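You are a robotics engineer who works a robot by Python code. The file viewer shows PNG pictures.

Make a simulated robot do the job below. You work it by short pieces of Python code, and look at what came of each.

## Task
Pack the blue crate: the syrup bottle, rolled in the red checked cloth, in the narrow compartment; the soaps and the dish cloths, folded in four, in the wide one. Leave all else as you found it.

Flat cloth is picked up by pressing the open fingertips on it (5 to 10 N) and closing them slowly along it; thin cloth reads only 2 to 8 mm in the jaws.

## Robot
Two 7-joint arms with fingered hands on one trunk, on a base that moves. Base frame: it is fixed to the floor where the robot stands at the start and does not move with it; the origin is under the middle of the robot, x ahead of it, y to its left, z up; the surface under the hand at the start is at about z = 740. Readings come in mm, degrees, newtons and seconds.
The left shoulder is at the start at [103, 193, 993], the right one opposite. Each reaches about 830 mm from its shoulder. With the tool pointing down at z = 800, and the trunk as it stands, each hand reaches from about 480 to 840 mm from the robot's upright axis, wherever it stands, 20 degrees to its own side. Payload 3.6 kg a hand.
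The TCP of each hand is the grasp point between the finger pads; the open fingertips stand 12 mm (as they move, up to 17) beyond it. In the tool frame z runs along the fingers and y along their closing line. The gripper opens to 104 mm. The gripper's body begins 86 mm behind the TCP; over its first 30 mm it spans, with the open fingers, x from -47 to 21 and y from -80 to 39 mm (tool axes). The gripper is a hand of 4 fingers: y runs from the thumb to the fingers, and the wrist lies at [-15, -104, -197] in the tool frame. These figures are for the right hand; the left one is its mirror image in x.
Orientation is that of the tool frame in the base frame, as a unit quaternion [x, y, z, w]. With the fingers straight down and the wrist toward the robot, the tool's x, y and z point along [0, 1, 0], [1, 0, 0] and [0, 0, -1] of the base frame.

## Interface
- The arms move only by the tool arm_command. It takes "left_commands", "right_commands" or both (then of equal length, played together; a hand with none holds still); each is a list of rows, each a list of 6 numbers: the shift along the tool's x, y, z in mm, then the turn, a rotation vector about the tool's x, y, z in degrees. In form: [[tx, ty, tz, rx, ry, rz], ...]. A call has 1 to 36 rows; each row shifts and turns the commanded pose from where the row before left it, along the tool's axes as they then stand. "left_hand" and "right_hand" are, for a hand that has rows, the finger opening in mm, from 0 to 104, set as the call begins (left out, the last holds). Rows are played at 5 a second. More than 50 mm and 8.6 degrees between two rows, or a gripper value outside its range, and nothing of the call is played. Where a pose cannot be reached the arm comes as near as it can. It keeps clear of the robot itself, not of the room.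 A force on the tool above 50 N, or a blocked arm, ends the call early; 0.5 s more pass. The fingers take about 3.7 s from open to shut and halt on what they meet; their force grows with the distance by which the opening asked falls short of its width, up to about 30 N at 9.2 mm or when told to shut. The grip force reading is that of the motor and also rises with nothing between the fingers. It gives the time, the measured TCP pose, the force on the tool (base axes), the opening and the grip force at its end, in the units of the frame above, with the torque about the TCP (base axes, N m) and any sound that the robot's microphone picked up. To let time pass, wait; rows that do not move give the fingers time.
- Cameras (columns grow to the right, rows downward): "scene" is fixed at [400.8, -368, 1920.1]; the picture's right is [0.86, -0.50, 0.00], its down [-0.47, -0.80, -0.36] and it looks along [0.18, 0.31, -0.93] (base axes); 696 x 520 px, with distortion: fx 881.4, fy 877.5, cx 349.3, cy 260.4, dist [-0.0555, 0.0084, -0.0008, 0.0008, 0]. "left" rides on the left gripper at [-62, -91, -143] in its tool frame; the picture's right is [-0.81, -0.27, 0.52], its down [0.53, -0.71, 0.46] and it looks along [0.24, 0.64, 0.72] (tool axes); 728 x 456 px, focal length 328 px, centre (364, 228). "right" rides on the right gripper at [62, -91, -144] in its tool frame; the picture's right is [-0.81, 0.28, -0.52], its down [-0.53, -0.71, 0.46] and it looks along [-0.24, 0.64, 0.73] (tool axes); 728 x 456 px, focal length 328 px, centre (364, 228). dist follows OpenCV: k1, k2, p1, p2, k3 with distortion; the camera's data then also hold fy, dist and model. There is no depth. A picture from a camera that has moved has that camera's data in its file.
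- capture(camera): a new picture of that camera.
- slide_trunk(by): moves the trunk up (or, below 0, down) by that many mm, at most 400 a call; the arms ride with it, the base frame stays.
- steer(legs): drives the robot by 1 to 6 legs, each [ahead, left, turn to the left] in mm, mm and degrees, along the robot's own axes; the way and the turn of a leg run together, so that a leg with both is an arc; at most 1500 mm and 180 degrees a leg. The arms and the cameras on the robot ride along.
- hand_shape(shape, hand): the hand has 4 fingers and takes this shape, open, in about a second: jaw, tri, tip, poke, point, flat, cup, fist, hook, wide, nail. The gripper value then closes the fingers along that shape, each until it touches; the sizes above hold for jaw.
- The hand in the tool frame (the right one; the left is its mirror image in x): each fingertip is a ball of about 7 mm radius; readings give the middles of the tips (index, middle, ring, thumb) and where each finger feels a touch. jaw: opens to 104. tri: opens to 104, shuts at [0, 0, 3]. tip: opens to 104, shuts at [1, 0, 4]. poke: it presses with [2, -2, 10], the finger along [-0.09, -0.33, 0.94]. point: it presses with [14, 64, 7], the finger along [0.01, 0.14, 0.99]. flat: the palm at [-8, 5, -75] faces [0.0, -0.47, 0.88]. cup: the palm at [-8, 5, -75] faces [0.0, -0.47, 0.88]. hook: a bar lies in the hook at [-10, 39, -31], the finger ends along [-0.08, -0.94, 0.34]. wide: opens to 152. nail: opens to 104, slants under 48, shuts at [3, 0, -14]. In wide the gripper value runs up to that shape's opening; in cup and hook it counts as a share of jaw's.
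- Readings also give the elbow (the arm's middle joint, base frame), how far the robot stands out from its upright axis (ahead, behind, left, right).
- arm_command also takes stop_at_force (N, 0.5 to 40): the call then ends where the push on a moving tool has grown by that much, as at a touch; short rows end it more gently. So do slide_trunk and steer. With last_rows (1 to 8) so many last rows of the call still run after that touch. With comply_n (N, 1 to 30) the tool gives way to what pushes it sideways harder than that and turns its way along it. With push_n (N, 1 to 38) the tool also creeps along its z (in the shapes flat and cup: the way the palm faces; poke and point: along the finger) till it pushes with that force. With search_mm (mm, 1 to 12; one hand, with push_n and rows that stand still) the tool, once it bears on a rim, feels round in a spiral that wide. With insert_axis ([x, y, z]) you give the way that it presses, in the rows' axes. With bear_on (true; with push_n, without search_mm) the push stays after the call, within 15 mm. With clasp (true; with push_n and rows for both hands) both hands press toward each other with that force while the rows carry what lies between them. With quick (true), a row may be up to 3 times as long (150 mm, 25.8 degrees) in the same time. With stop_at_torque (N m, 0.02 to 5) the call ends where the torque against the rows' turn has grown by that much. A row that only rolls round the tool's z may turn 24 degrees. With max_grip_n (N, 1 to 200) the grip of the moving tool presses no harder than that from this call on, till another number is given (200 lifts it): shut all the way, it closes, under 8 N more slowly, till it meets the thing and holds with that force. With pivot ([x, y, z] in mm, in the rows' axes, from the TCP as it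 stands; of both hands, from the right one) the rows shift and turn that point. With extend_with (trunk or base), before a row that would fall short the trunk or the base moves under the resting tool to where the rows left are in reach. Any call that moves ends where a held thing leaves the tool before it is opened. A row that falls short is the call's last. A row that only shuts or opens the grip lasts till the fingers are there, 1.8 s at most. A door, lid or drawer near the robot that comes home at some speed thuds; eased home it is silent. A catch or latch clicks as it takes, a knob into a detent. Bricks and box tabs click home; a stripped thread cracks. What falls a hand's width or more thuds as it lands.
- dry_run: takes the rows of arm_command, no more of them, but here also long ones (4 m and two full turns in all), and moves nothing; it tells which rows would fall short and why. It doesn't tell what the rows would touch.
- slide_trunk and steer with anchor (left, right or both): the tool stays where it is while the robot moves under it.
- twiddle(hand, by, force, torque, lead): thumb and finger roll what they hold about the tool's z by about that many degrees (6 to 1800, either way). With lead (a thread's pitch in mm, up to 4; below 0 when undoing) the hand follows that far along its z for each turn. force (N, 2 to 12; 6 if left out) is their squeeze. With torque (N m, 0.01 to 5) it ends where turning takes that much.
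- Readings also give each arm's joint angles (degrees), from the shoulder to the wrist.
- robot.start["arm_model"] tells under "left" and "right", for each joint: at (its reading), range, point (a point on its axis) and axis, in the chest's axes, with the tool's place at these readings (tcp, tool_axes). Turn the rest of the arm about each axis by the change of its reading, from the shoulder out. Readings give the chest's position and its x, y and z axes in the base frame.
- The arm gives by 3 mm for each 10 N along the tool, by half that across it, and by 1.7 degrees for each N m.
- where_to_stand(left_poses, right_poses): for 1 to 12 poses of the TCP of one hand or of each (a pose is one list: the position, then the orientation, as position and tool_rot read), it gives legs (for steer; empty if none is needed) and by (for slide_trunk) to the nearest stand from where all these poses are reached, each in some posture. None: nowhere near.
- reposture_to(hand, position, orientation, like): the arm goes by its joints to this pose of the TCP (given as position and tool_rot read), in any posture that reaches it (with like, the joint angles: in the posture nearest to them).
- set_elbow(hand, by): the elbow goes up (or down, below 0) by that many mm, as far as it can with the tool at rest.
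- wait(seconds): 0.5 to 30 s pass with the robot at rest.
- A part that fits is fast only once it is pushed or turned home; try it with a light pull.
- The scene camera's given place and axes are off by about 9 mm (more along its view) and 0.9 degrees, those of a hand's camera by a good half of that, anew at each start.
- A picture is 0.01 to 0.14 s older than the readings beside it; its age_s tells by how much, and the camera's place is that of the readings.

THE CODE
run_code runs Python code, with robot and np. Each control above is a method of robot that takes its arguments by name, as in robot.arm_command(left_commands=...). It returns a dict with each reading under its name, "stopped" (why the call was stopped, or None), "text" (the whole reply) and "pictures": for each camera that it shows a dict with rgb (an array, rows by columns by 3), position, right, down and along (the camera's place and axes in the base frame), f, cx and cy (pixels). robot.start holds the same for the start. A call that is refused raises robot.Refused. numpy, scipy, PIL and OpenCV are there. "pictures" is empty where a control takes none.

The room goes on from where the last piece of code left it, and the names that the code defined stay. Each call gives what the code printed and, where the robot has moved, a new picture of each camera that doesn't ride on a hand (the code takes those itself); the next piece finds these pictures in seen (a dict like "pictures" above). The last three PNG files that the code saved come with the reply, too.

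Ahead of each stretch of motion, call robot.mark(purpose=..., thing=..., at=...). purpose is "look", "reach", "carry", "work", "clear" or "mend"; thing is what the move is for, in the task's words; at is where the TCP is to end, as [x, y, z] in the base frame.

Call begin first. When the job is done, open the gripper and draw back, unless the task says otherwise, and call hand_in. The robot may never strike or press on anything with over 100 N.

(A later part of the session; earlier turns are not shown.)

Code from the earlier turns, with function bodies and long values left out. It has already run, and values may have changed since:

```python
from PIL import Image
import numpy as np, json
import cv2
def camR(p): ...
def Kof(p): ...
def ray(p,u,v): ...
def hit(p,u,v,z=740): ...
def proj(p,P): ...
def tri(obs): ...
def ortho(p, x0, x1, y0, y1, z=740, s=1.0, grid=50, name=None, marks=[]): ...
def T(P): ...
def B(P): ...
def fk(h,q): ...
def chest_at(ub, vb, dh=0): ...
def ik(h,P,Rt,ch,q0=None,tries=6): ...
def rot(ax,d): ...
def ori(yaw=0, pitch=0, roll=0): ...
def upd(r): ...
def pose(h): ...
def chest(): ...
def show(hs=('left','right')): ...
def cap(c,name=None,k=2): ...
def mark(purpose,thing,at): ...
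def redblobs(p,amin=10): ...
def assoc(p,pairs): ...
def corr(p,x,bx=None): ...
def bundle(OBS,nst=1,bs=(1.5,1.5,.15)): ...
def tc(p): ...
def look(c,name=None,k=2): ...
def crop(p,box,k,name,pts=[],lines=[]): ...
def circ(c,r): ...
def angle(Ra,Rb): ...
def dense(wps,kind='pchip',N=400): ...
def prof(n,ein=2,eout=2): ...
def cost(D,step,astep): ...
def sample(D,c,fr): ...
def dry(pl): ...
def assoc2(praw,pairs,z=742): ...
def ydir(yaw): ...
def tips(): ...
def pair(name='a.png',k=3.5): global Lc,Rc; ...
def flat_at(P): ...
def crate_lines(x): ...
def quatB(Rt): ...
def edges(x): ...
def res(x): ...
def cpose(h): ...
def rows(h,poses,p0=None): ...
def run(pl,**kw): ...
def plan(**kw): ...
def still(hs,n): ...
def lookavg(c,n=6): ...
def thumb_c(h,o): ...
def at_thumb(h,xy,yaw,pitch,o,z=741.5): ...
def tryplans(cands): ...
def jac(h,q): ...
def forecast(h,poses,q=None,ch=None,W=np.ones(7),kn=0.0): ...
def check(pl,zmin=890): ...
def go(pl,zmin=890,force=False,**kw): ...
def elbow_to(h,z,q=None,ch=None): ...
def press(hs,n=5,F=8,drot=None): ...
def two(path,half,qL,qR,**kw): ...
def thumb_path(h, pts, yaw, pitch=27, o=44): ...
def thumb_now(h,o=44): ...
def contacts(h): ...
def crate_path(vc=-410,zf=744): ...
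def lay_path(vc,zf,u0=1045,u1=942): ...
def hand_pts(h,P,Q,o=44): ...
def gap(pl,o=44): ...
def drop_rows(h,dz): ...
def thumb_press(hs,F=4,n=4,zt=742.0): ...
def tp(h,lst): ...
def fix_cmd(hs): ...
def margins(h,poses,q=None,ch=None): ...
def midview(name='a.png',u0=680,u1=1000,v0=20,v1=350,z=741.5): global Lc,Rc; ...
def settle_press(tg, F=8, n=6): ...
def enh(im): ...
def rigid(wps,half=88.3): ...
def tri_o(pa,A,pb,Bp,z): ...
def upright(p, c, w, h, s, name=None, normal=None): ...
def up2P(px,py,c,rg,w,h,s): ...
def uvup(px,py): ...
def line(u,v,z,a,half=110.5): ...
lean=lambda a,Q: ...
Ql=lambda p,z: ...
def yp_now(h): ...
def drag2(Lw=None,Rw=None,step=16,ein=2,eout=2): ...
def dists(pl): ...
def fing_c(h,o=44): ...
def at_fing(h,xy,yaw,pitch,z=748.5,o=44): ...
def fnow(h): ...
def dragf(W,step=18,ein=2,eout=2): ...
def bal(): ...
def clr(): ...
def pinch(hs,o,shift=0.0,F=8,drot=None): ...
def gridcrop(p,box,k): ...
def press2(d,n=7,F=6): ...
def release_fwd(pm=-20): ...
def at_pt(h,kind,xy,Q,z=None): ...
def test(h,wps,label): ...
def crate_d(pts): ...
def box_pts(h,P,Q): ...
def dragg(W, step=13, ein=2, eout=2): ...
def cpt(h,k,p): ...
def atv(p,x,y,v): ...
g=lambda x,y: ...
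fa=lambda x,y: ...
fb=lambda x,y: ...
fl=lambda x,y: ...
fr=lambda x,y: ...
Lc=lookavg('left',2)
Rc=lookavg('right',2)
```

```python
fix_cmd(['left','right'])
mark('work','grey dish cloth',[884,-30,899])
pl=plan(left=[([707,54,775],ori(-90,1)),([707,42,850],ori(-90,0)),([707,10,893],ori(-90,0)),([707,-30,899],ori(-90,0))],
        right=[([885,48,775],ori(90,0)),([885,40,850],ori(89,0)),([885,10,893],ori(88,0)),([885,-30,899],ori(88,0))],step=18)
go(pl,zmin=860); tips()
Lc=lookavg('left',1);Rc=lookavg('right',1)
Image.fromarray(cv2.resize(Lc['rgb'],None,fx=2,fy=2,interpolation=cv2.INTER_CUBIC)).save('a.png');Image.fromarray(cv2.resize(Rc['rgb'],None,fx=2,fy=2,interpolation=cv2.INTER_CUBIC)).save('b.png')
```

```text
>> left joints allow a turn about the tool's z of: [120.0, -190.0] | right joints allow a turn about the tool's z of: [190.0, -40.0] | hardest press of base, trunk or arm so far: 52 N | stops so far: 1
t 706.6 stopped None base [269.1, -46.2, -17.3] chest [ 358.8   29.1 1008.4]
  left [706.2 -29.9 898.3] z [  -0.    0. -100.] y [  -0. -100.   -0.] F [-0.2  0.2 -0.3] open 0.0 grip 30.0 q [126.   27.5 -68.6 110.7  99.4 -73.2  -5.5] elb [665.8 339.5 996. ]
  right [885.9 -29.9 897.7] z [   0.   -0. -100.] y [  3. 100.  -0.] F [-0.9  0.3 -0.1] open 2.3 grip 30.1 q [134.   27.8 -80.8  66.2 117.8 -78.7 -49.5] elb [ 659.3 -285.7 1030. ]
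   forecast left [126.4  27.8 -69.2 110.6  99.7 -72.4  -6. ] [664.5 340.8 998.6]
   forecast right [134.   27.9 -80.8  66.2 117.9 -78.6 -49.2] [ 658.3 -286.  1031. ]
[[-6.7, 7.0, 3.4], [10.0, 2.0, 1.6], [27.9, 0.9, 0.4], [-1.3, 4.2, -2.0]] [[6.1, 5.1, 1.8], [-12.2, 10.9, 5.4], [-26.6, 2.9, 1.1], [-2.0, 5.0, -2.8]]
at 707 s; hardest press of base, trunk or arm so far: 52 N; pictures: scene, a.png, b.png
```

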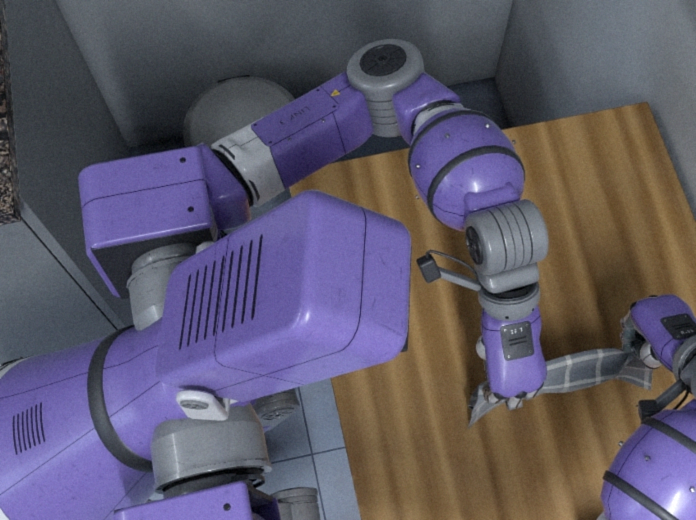

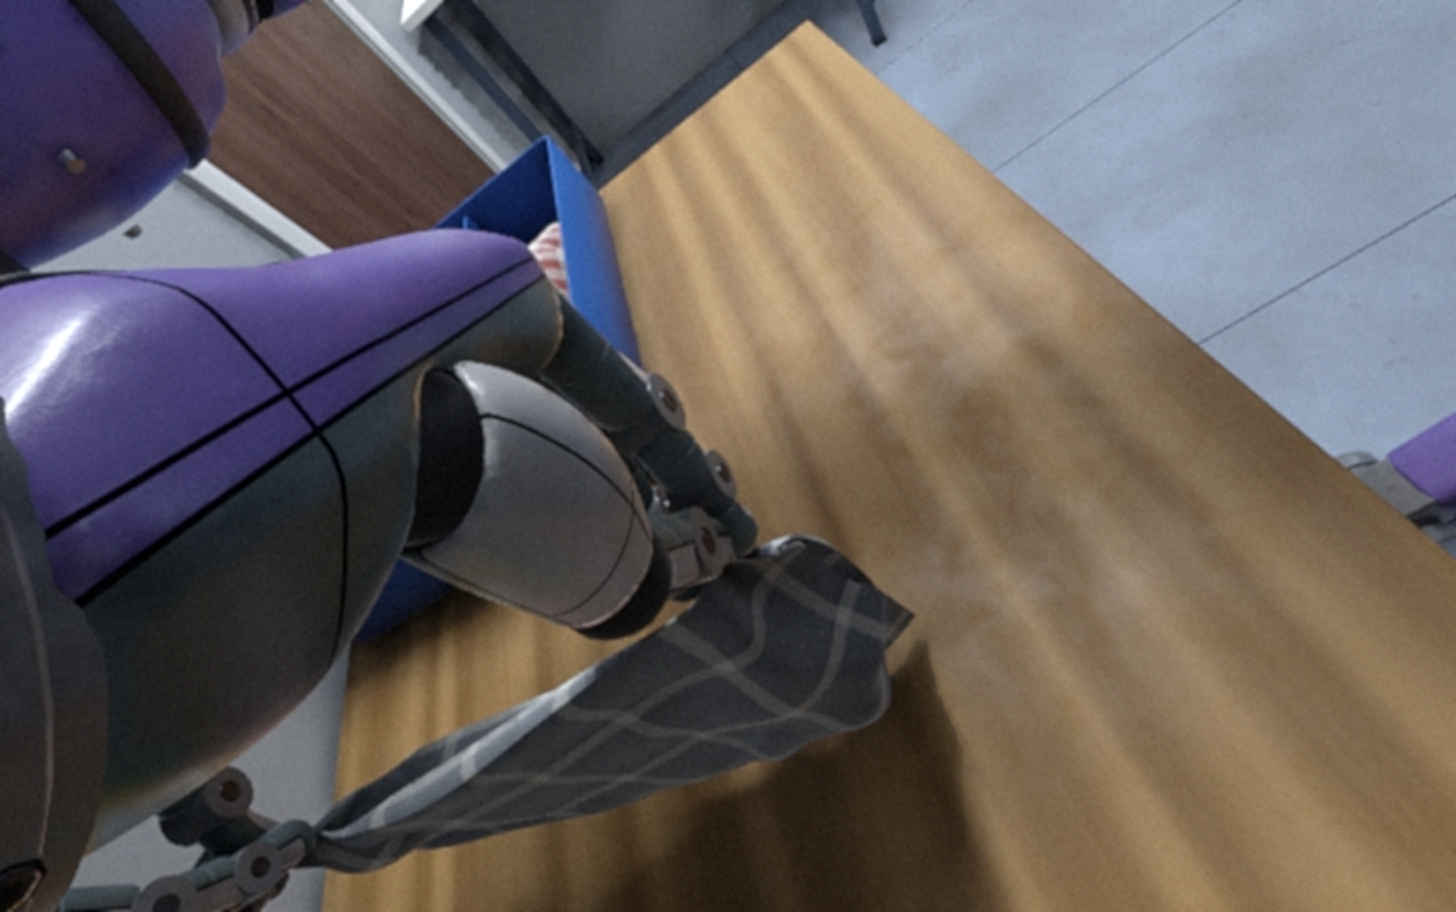

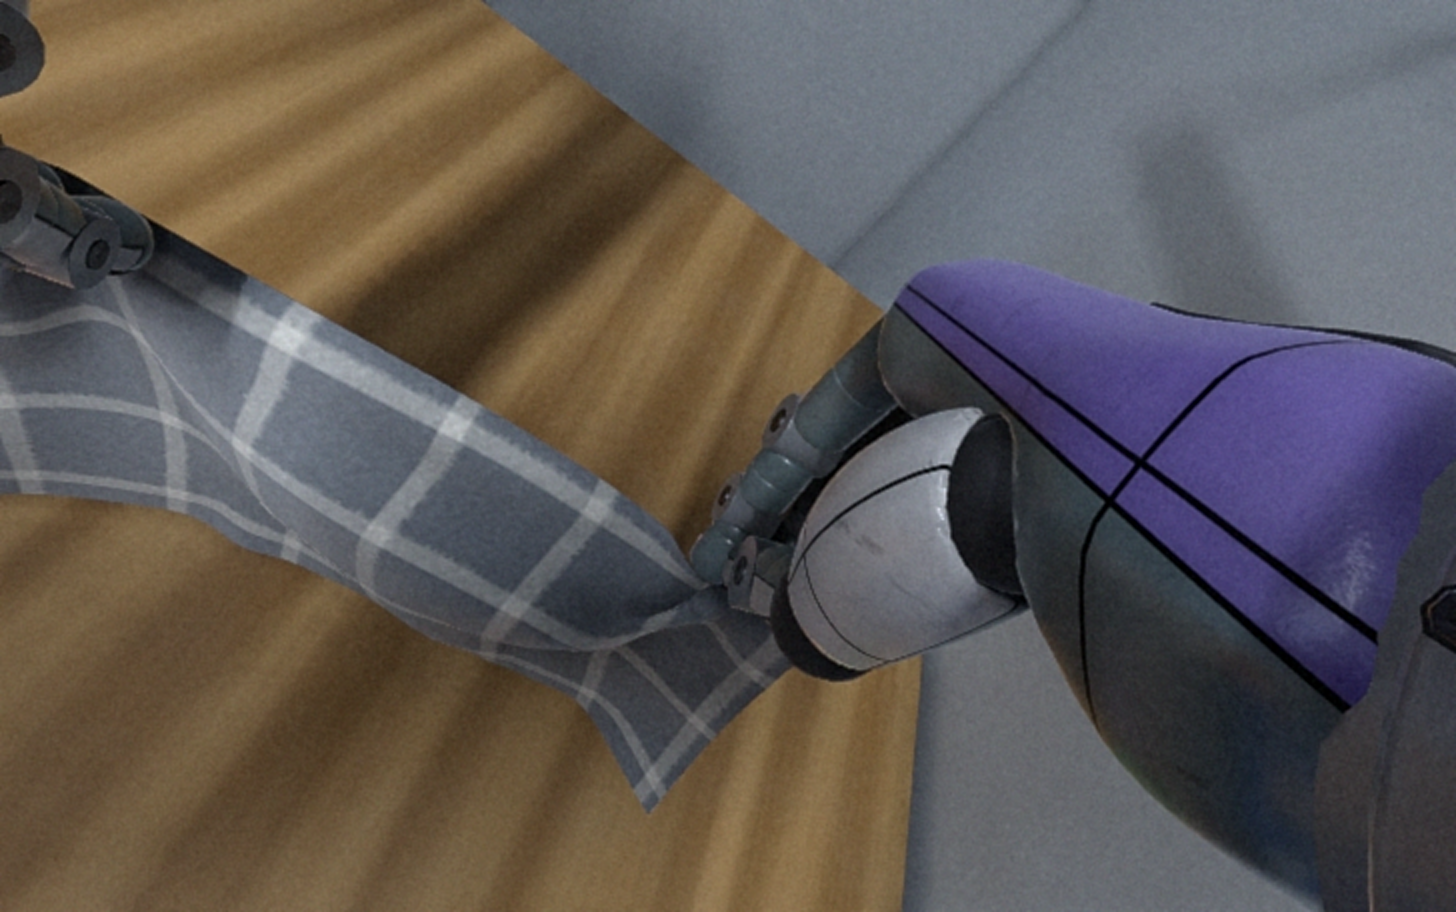

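```python
mark('work','grey dish cloth',[885,150,760])
path=[(-20,880,0.05),(8,858,0.2),(55,833,0.45),(100,797,0.7),(130,774,0.9)]
wl=[([707,v,z],ori(-90,18*f)) for v,z,f in path]; wr=[([886,v,z],ori(88-3*f,-8*f)) for v,z,f in path]
pl=plan(left=wl,right=wr,step=15,eout=2); print(len(pl['left']),min(gap(pl)))
go(pl,zmin=860); tips()
pS=lookavg('scene',3); ortho(pS,620,980,-60,240,744,2.6,name='c.png');
Lc=lookavg('left',2);Rc=lookavg('right',2)
Image.fromarray(cv2.resize(Lc['rgb'],None,fx=2,fy=2,interpolation=cv2.INTER_CUBIC)).save('a.png');Image.fromarray(cv2.resize(Rc['rgb'],None,fx=2,fy=2,interpolation=cv2.INTER_CUBIC)).save('b.png')
```

```text
16 112
>> left joints allow a turn about the tool's z of: [160.0, -70.0] | right joints allow a turn about the tool's z of: [120.0, -20.0] | hardest press of base, trunk or arm so far: 52 N | stops so far: 1
t 710.7 stopped None base [269.1, -46.2, -17.3] chest [ 358.5   29.3 1009.1]
  left [706.3 130.5 773.6] z [ -0. -28. -96.] y [  0. -96.  27.] F [-0.2  0.1 -0.4] open 0.0 grip 30.1 q [ 95.3  64.3 -62.9 118.5 114.8 -54.8 -50.2] elb [518.1 490.9 922. ]
  right [886.9 129.2 771.6] z [ -1. -13. -99.] y [  8.  99. -13.] F [-1.1  0.4  0.1] open 2.3 grip 30.1 q [126.3   2.4 -90.   52.2 107.2 -65.3 -40.2] elb [ 685.8 -150.   987. ]
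   forecast left [ 94.2  64.1 -61.4 118.5 114.5 -55.2 -50.3] [517.9 489.9 918.6]
   forecast right [126.7   2.6 -90.1  52.7 107.5 -65.2 -39.8] [ 686.1 -150.7  988.2]
[[-6.7, 7.0, 3.4], [10.0, 2.0, 1.6], [27.9, 0.9, 0.4], [-1.3, 4.2, -2.0]] [[6.1, 5.1, 1.8], [-12.2, 10.9, 5.4], [-26.6, 2.9, 1.1], [-2.0, 5.0, -2.8]]
at 711 s; hardest press of base, trunk or arm so far: 52 N; pictures: scene, c.png, a.png, b.png
```

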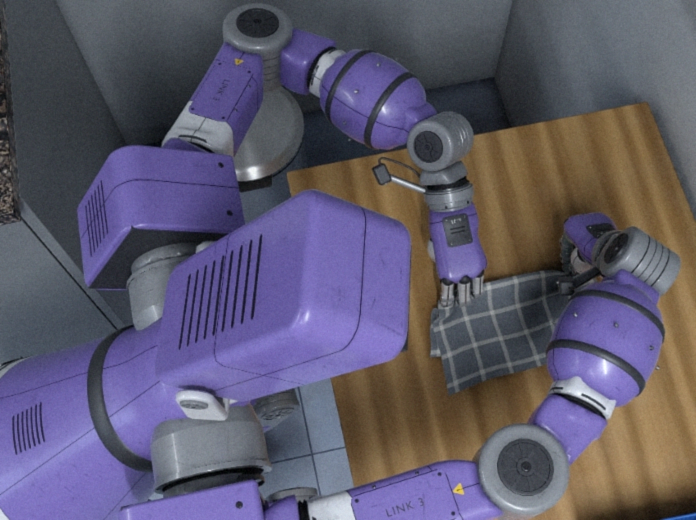

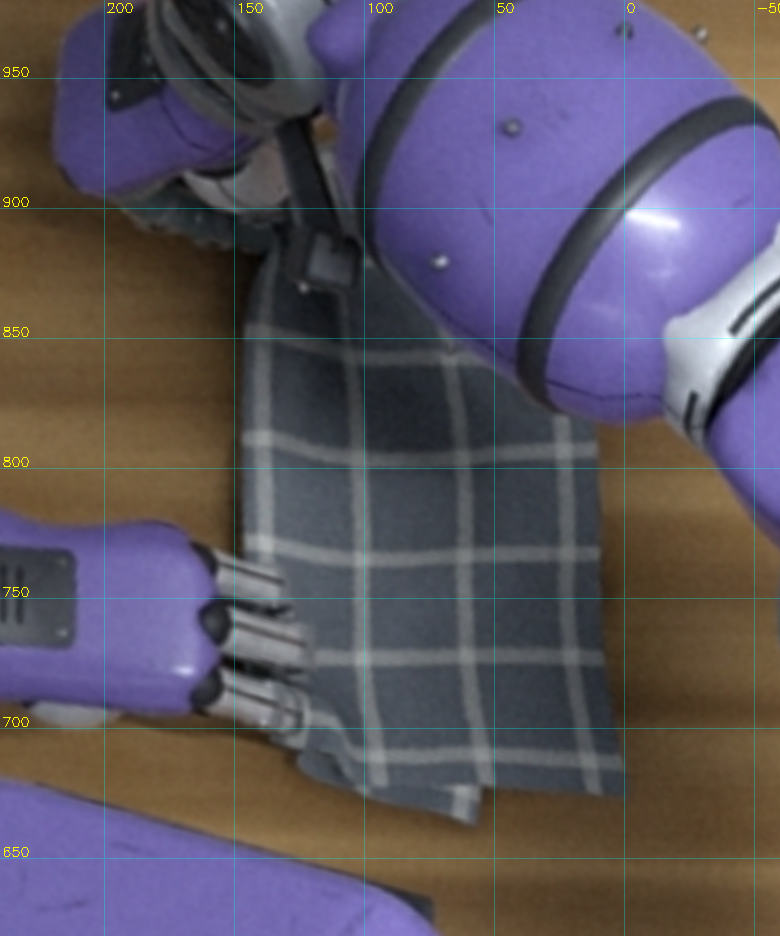

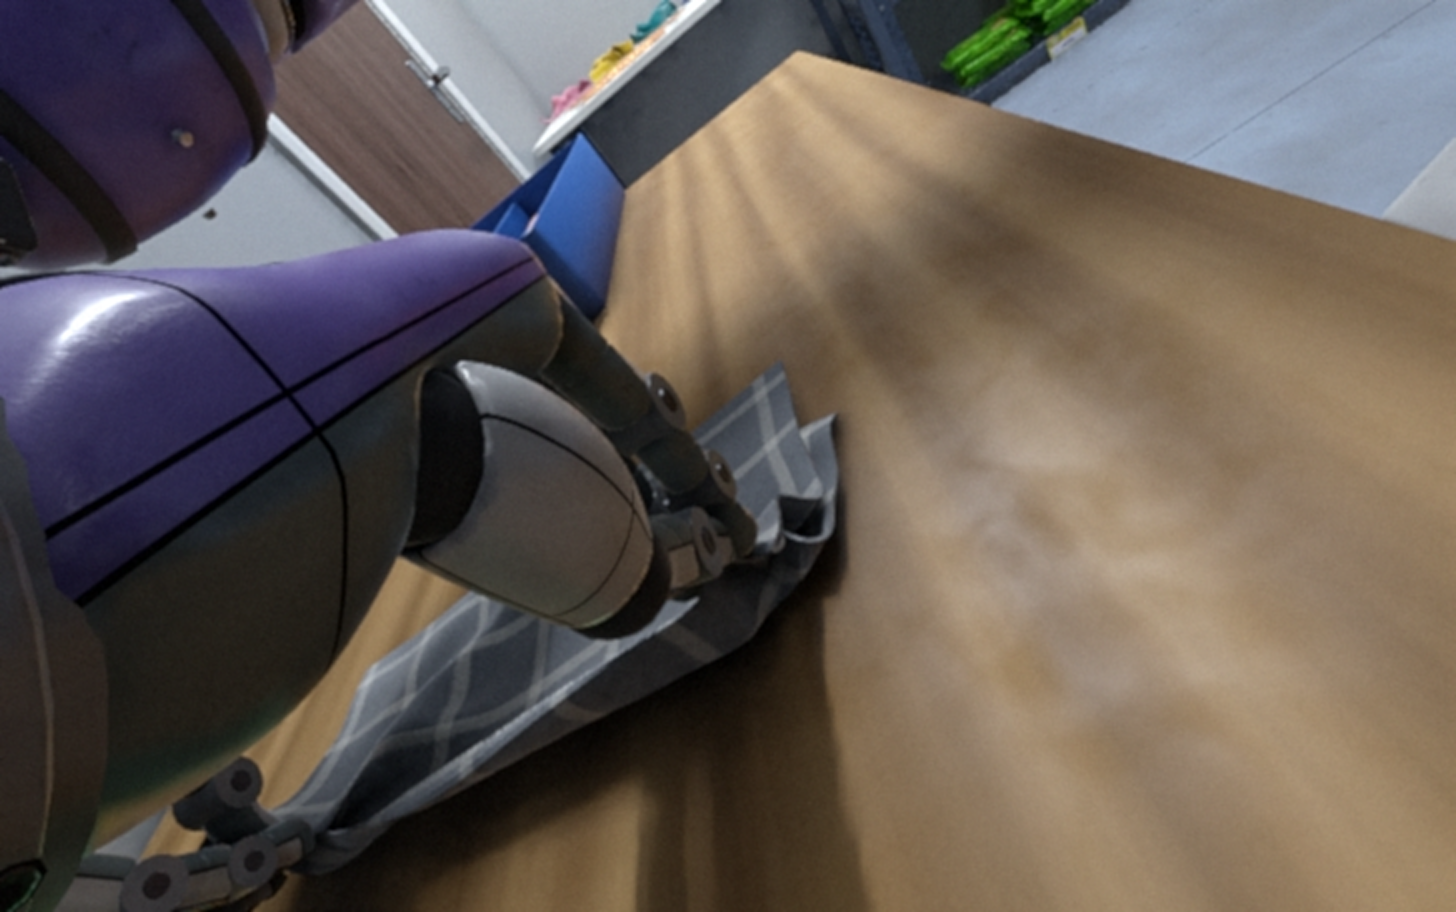

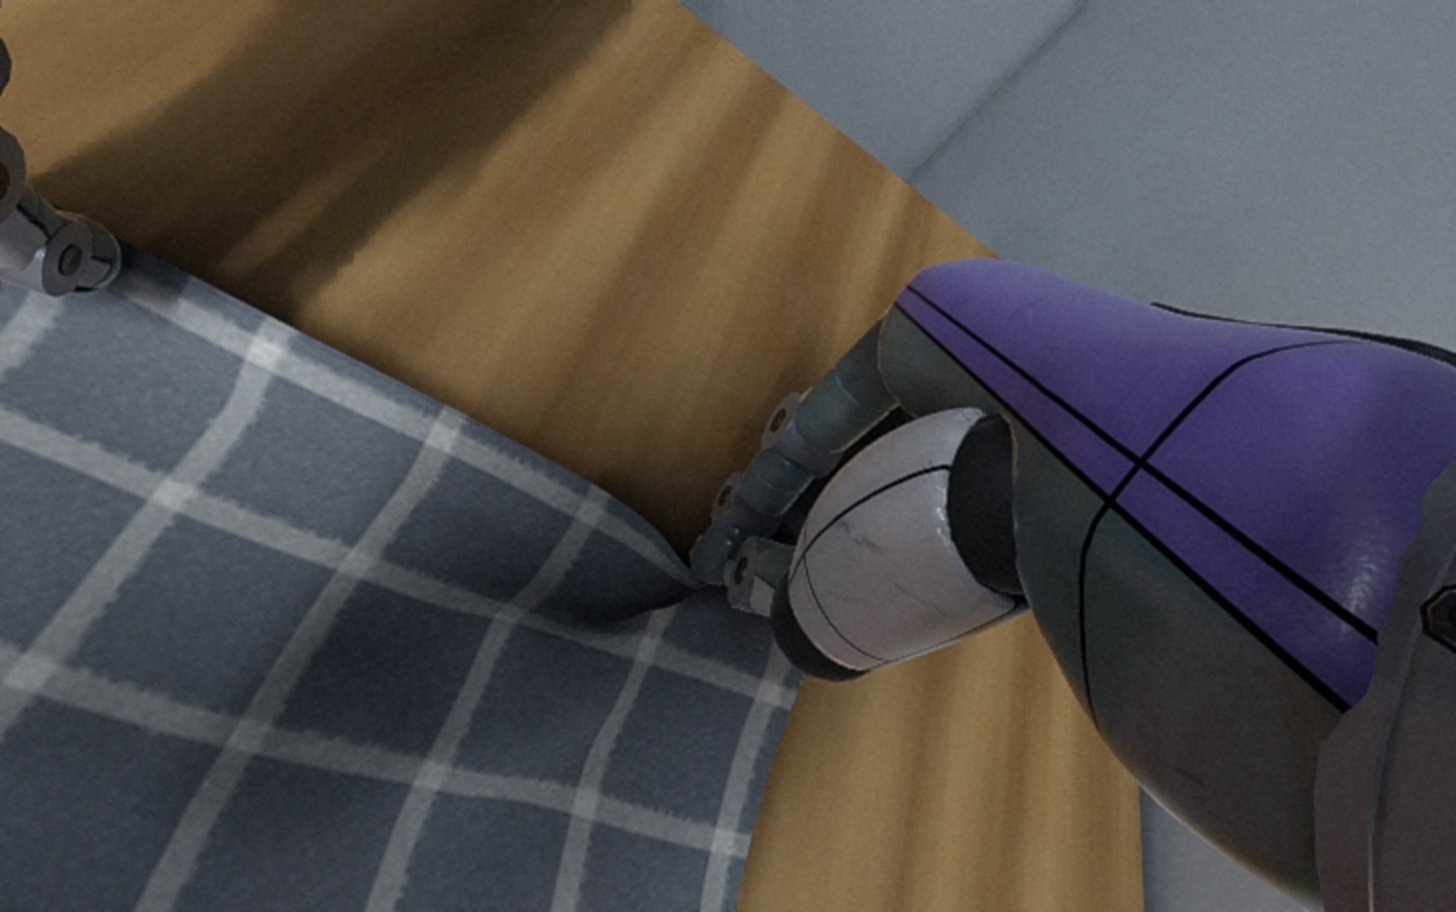

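```python
Lc=lookavg('left',8)
im=crop(Lc,(350,170,440,330),7,None); im=np.clip((im.astype(float)-25)*2.0,0,255).astype(np.uint8); Image.fromarray(im).save('a.png')
pS=lookavg('scene',8); im=crop(pS,(420,290,500,400),9,None); Image.fromarray(np.clip((im.astype(float)-30)*1.8,0,255).astype(np.uint8)).save('b.png')
im=crop(Lc,(130,260,430,450),4,None); im=np.clip((im.astype(float)-15)*2.4,0,255).astype(np.uint8); Image.fromarray(im).save('c.png')
```

```text
at 711 s; hardest press of base, trunk or arm so far: 52 N; pictures: a.png, b.png, c.png
```

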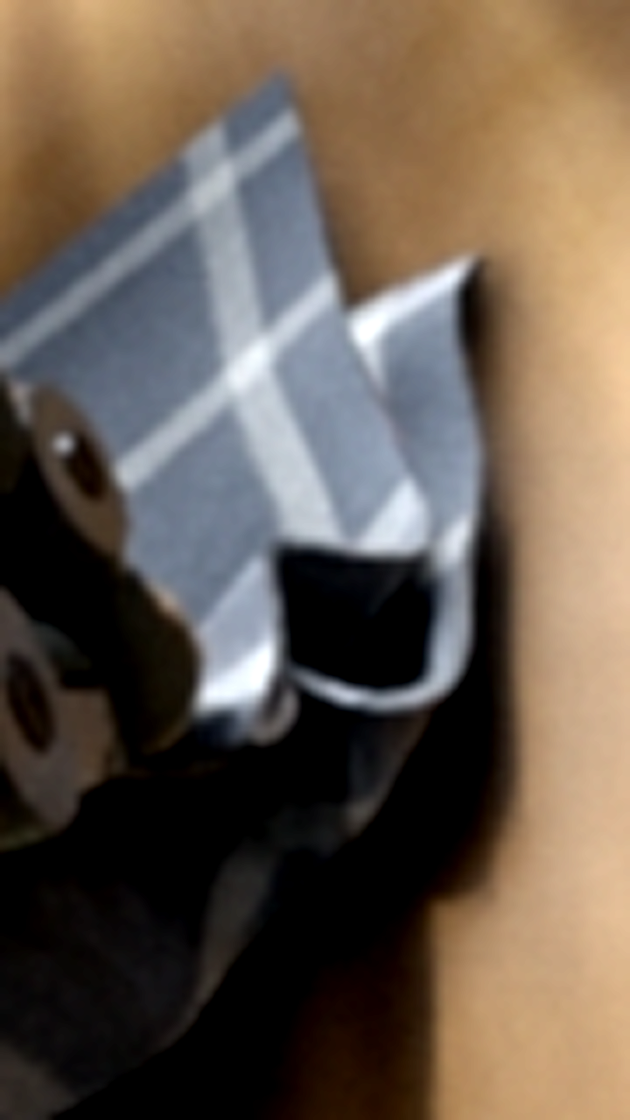

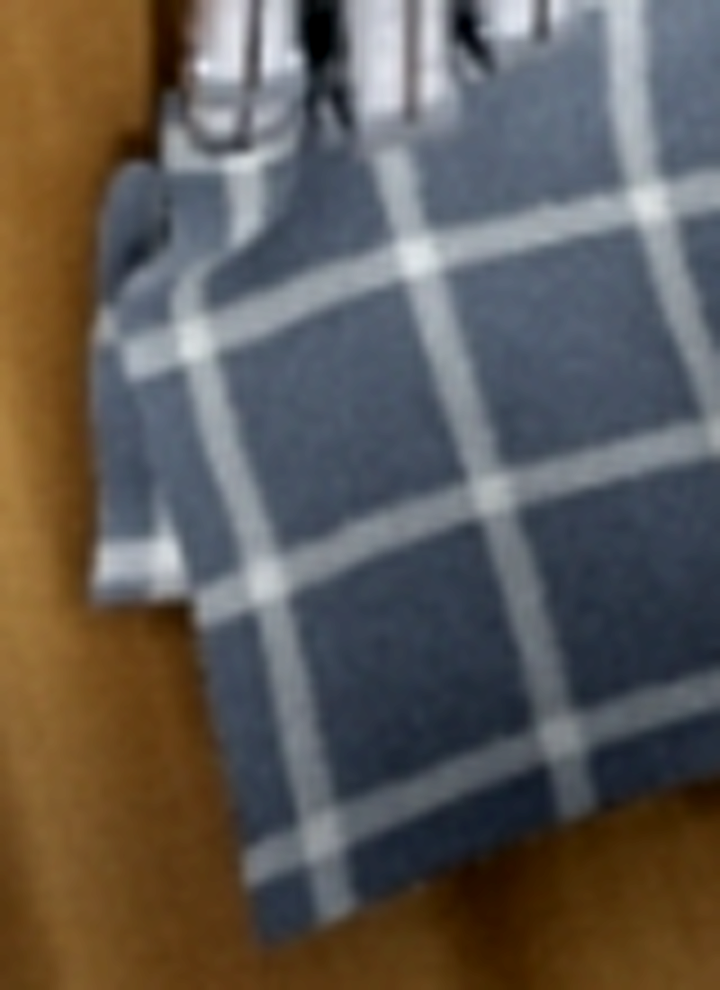

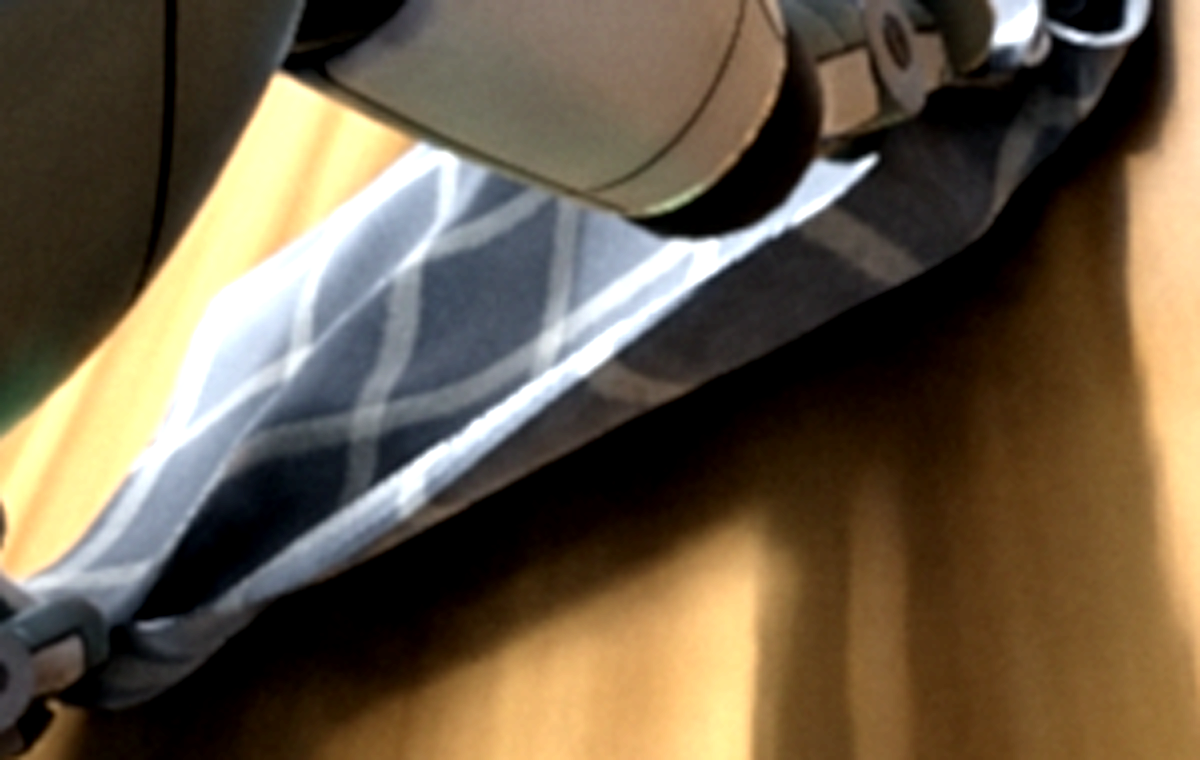

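```python
path=[(147,763,1.0),(162,758.5,1.0)]
wl=[([707,v,z],ori(-90,18*f)) for v,z,f in path]; wr=[([886,v,z],ori(85,-8*f)) for v,z,f in path]
pl=plan(left=wl,right=wr,n=4,ein=1)
go(pl,zmin=860); tips()
pS=lookavg('scene',3); ortho(pS,620,980,-40,260,744,2.6,name='c.png');
Lc=lookavg('left',3)
im=crop(Lc,(130,170,450,456),3,None); im=np.clip((im.astype(float)-15)*1.8,0,255).astype(np.uint8); Image.fromarray(im).save('a.png')
```

```text
>> left joints allow a turn about the tool's z of: [150.0, -70.0] | right joints allow a turn about the tool's z of: [100.0, -10.0] | hardest press of base, trunk or arm so far: 52 N | stops so far: 1
t 712.0 stopped None base [269.1, -46.2, -17.3] chest [ 358.5   29.2 1009.1]
  left [706.2 162.6 757.9] z [ -0. -31. -95.] y [  0. -95.  31.] F [-0.2  0.1 -0.3] open 0.0 grip 29.7 q [ 89.7  68.6 -60.5 115.5 121.4 -55.1 -61.5] elb [494.6 502.6 923. ]
  right [887.1 160.7 755.9] z [ -1. -14. -99.] y [  8.  99. -14.] F [-0.9  0.2  0.2] open 2.1 grip 29.6 q [124.6  -5.  -89.7  43.1 106.1 -65.5 -42. ] elb [ 680.8 -109.7  978. ]
   forecast left [ 90.5  68.6 -61.2 115.5 121.5 -54.9 -61.5] [495.3 502.  923.7]
   forecast right [125.2  -4.8 -90.5  43.9 106.8 -64.9 -41.2] [ 681.3 -110.6  980.9]
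[[-6.7, 7.0, 3.4], [10.0, 2.0, 1.6], [27.9, 0.9, 0.4], [-1.3, 4.2, -2.0]] [[6.1, 5.1, 1.8], [-12.2, 10.9, 5.4], [-26.6, 2.9, 1.1], [-2.0, 5.0, -2.8]]
at 713 s; hardest press of base, trunk or arm so far: 52 N; pictures: scene, c.png, a.png
```

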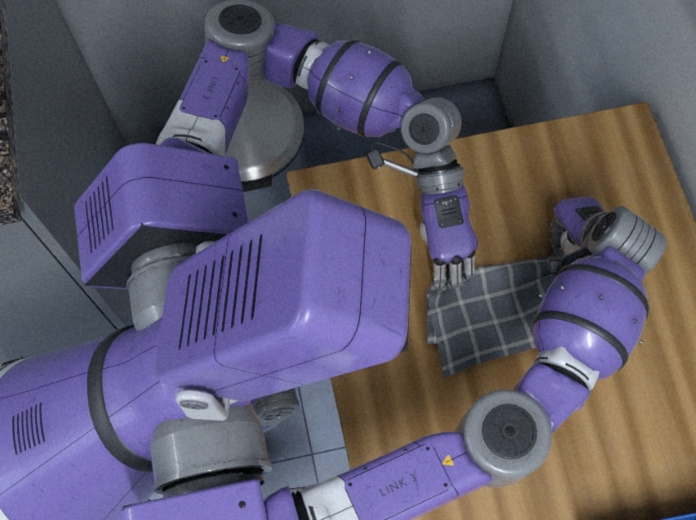

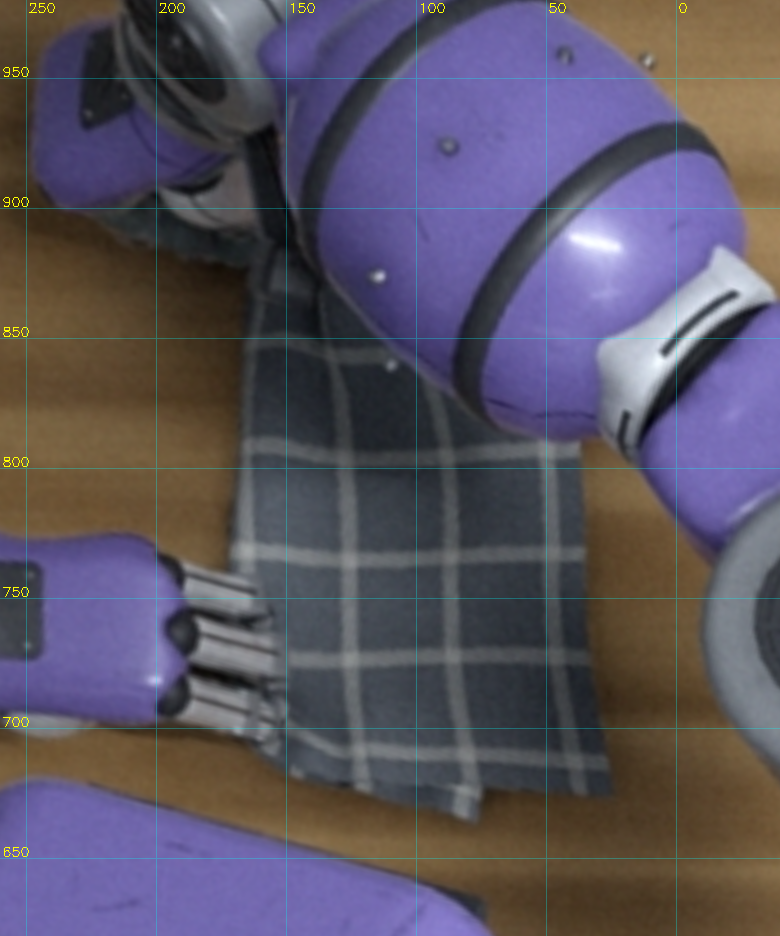

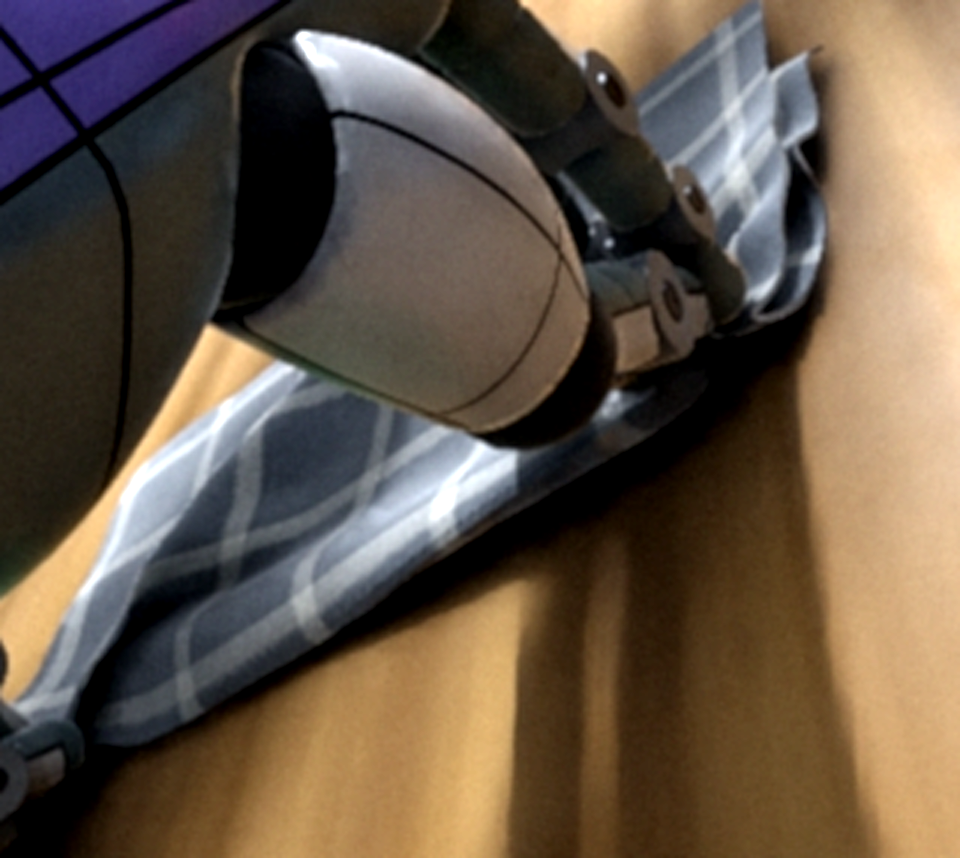

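```python
Lc=lookavg('left',10)
im=crop(Lc,(360,160,420,295),8,None); im=np.clip((im.astype(float)-10)*1.9,0,255).astype(np.uint8); Image.fromarray(im).save('a.png')
pS=lookavg('scene',10); im=crop(pS,(415,275,485,380),10,None); Image.fromarray(np.clip((im.astype(float)-30)*1.8,0,255).astype(np.uint8)).save('b.png')
Rc=lookavg('right',3); Image.fromarray(cv2.resize(Rc['rgb'],None,fx=2,fy=2,interpolation=cv2.INTER_CUBIC)).save('c.png')
```

```text
at 713 s; hardest press of base, trunk or arm so far: 52 N; pictures: a.png, b.png, c.png
```

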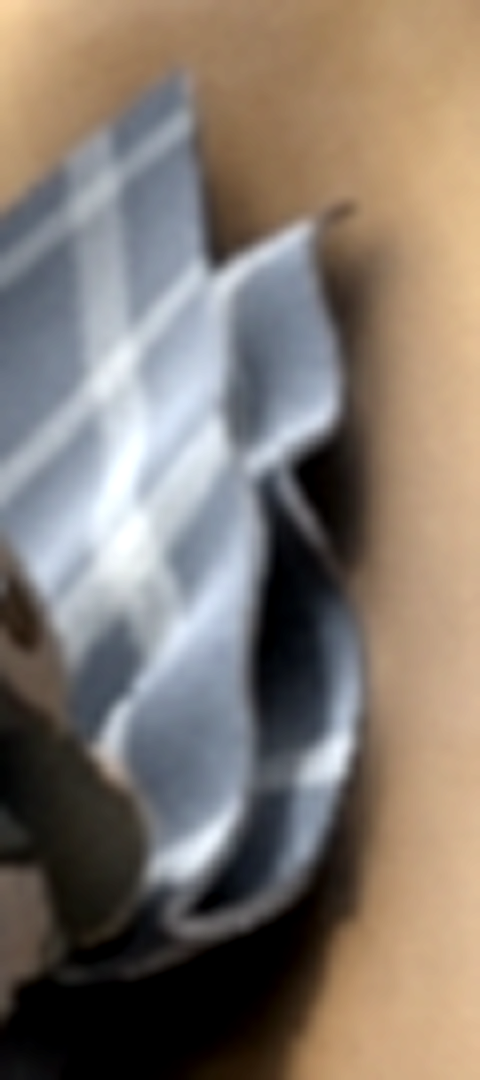

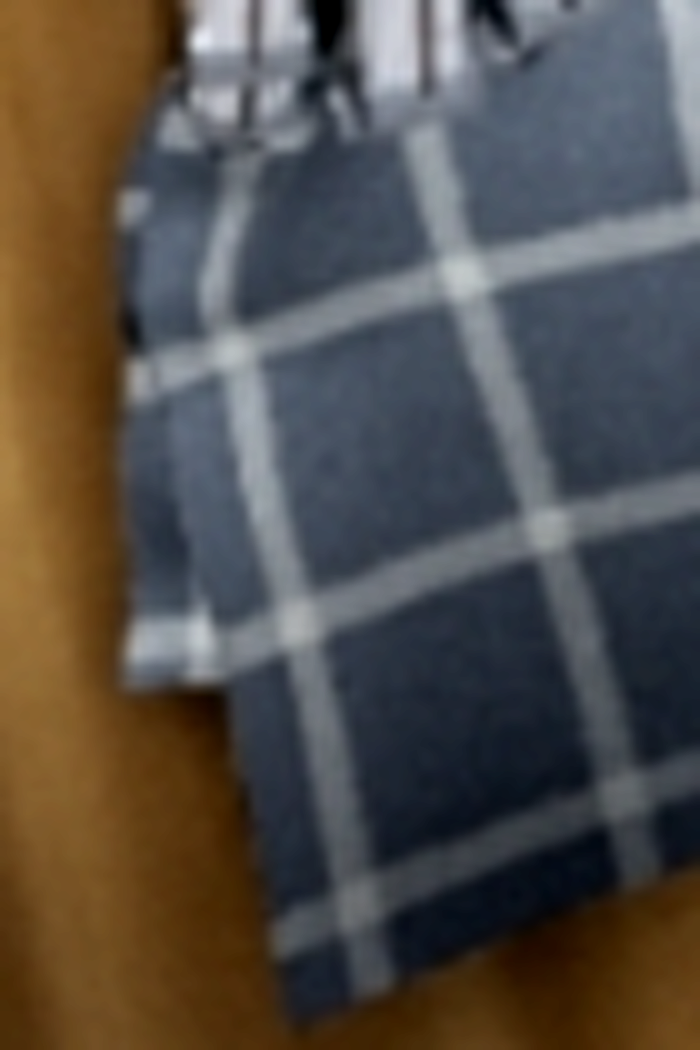

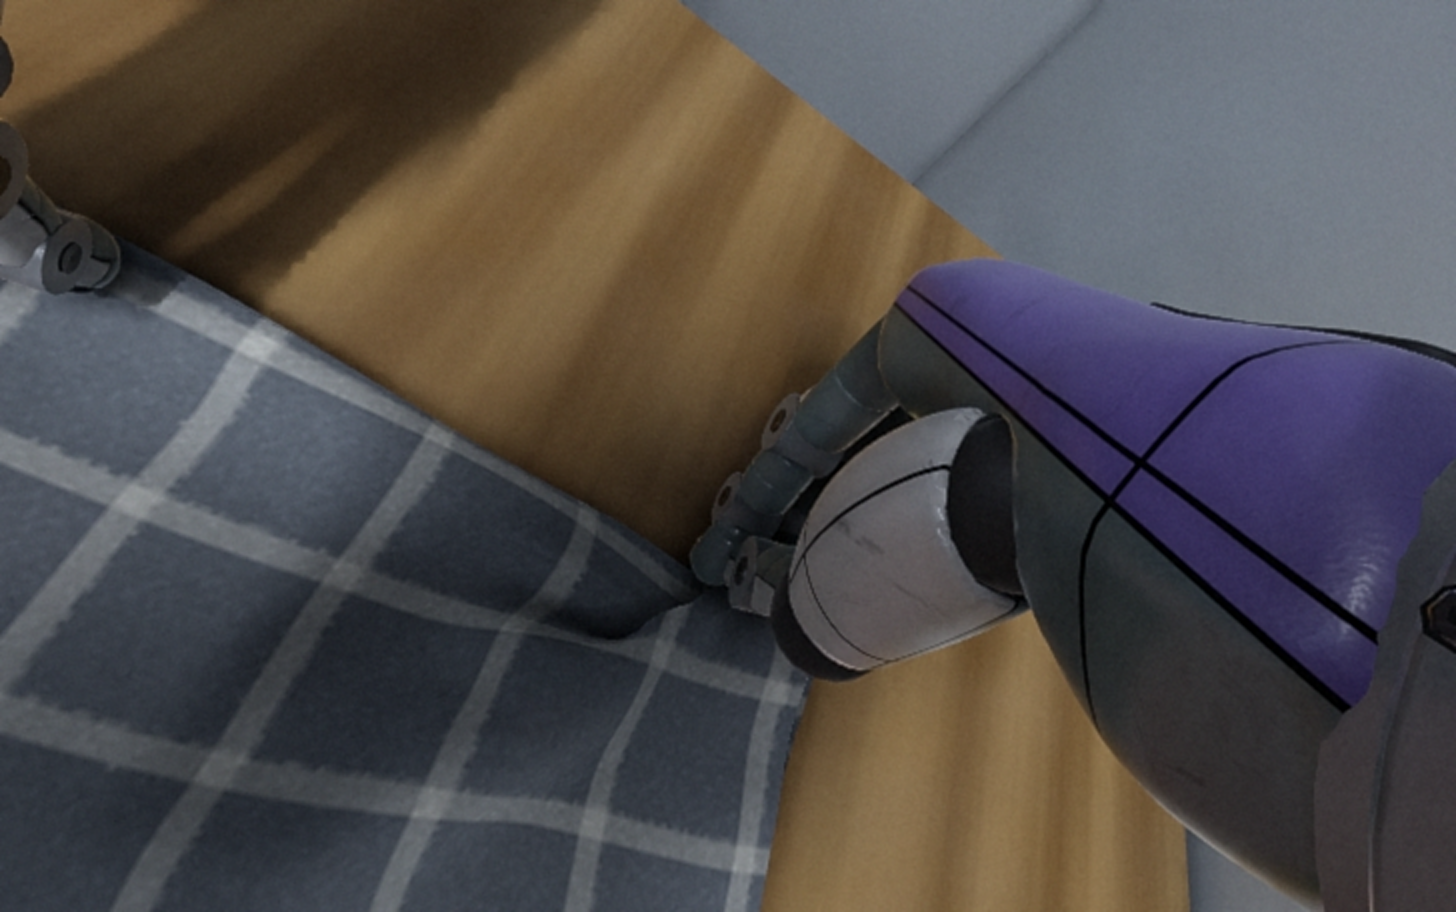

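```python
path=[(158,790,0.6,0),(150,855,0.1,0),(146,897,0,0.05),(128,879,0,0.15),(100,857,0,0.3),(55,832,0,0.5),(10,797,0,0.75),(-22,773,0,0.92),(-46,759.5,0,1)]
wl=[([707,v,z],ori(-90,18*a-17*b)) for v,z,a,b in path]; wr=[([886,v,z],ori(85+5*b,-8*a+15*b)) for v,z,a,b in path]
pl=plan(left=wl,right=wr,step=16); print(len(pl['left']),min(gap(pl)),check(pl,860))
for h in pl: print(margins(h,pl[h]))
print(robot.dry_run(**{h+'_commands':rows(h,v) for h,v in pl.items()})['text'][:80])
print(min(crate_d(box_pts('right',*p)) for p in pl['right']))
```

```text
26 108 {'left': (array([117.7,  16.5, -81.8, 104.6,  82.6, -77.5,  -2.9]), array([679.1, 280.5, 945.3]), array([722. ,  -3.9, 978.7])), 'right': (array([111.3,  33.9, -73. ,  66.3, 122. , -67.7, -69.8]), array([ 637. , -316.5,  925.6]), array([ 901.1, -198. ,  923.1]))}
(array([ 51.,  40.,  65.,  24.,  44.,  34., 113.]), 925, array([118.,  17., -82., 105.,  83., -78.,  -3.]), array([679., 280., 945.]))
(array([ 35.,  19.,  58.,  43.,  42.,  44., 102.]), 926, array([111.,  34., -73.,  66., 122., -68., -70.]), array([ 637., -316.,  926.]))
every row is in reach
left fingertips at the last pose, as now bent (base frame)
79.97021618422256
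at 713 s; hardest press of base, trunk or arm so far: 52 N; pictures: scene
```

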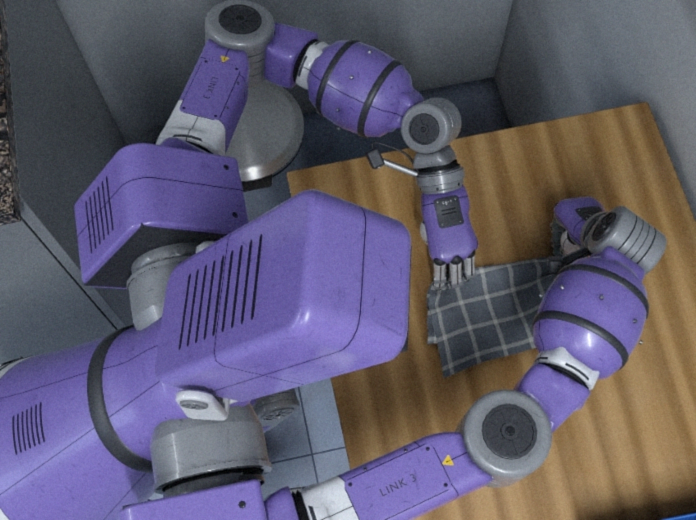

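```python
mark('mend','grey dish cloth',[886,-46,760])
pl=plan(left=wl[:3],right=wr[:3],step=18)
go(pl,zmin=860)
pl=plan(left=wl[3:6],right=wr[3:6],step=13,eout=1)
go(pl,zmin=860); tips()
Lc=lookavg('left',2);Rc=lookavg('right',2)
Image.fromarray(cv2.resize(Lc['rgb'],None,fx=2,fy=2,interpolation=cv2.INTER_CUBIC)).save('a.png');Image.fromarray(cv2.resize(Rc['rgb'],None,fx=2,fy=2,interpolation=cv2.INTER_CUBIC)).save('b.png')
```

```text
>> left joints allow a turn about the tool's z of: [160.0, -180.0] | right joints allow a turn about the tool's z of: [130.0, -20.0] | hardest press of base, trunk or arm so far: 52 N | stops so far: 1
t 715.2 stopped None base [269.1, -46.1, -17.3] chest [ 358.6   29.3 1009.2]
  left [706.3 146.2 895.8] z [  -0.    2. -100.] y [  -0. -100.   -2.] F [-0.4 -0.1 -0.4] open 0.0 grip 30.1 q [118.6  56.3 -58.9 117.8 112.8 -80.6 -26.2] elb [570.6 466.2 980. ]
  right [887.  146.4 894.5] z [  -0.    0. -100.] y [  9. 100.   0.] F [-1.1  0.4 -0.1] open 2.1 grip 30.1 q [135.2   2.8 -82.7  51.1 113.3 -70.5 -38.5] elb [ 683.3 -151.9 1039. ]
   forecast left [119.   56.3 -59.2 117.6 113.  -80.5 -26.3] [571.1 466.1 980.8]
   forecast right [134.7   3.3 -81.4  51.8 112.5 -70.8 -38.3] [ 683.5 -154.7 1037.4]
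>> left joints allow a turn about the tool's z of: [170.0, -180.0] | right joints allow a turn about the tool's z of: [180.0, -40.0] | hardest press of base, trunk or arm so far: 52 N | stops so far: 1
t 718.0 stopped None base [269.1, -46.1, -17.3] chest [ 358.8   29.2 1008.5]
  left [706.6  55.  830.7] z [ -0.  15. -99.] y [  0. -99. -15.] F [-0.2 -0.1  0.4] open 0.0 grip 30.1 q [119.   39.  -70.5 117.7  96.  -77.4 -11.9] elb [635.3 395.  964. ]
  right [886.9  54.1 829.8] z [  0.  12. -99.] y [ 4. 99. 12.] F [-1.   0.5  0.1] open 2.1 grip 30.8 q [124.5  21.7 -79.8  67.2 115.1 -65.4 -48.3] elb [ 672.8 -254.4  982. ]
   forecast left [118.7  38.8 -70.  117.6  95.8 -77.9 -11.9] [635.5 393.9 964. ]
   forecast right [124.5  22.1 -79.9  68.  115.2 -64.7 -48.1] [ 671.9 -256.2  983. ]
[[-6.7, 7.0, 3.4], [10.0, 2.0, 1.6], [27.9, 0.9, 0.4], [-1.3, 4.2, -2.0]] [[6.1, 5.1, 1.8], [-12.2, 10.9, 5.4], [-26.6, 2.9, 1.1], [-2.0, 5.9, -3.2]]
at 718 s; hardest press of base, trunk or arm so far: 52 N; pictures: scene, a.png, b.png
```

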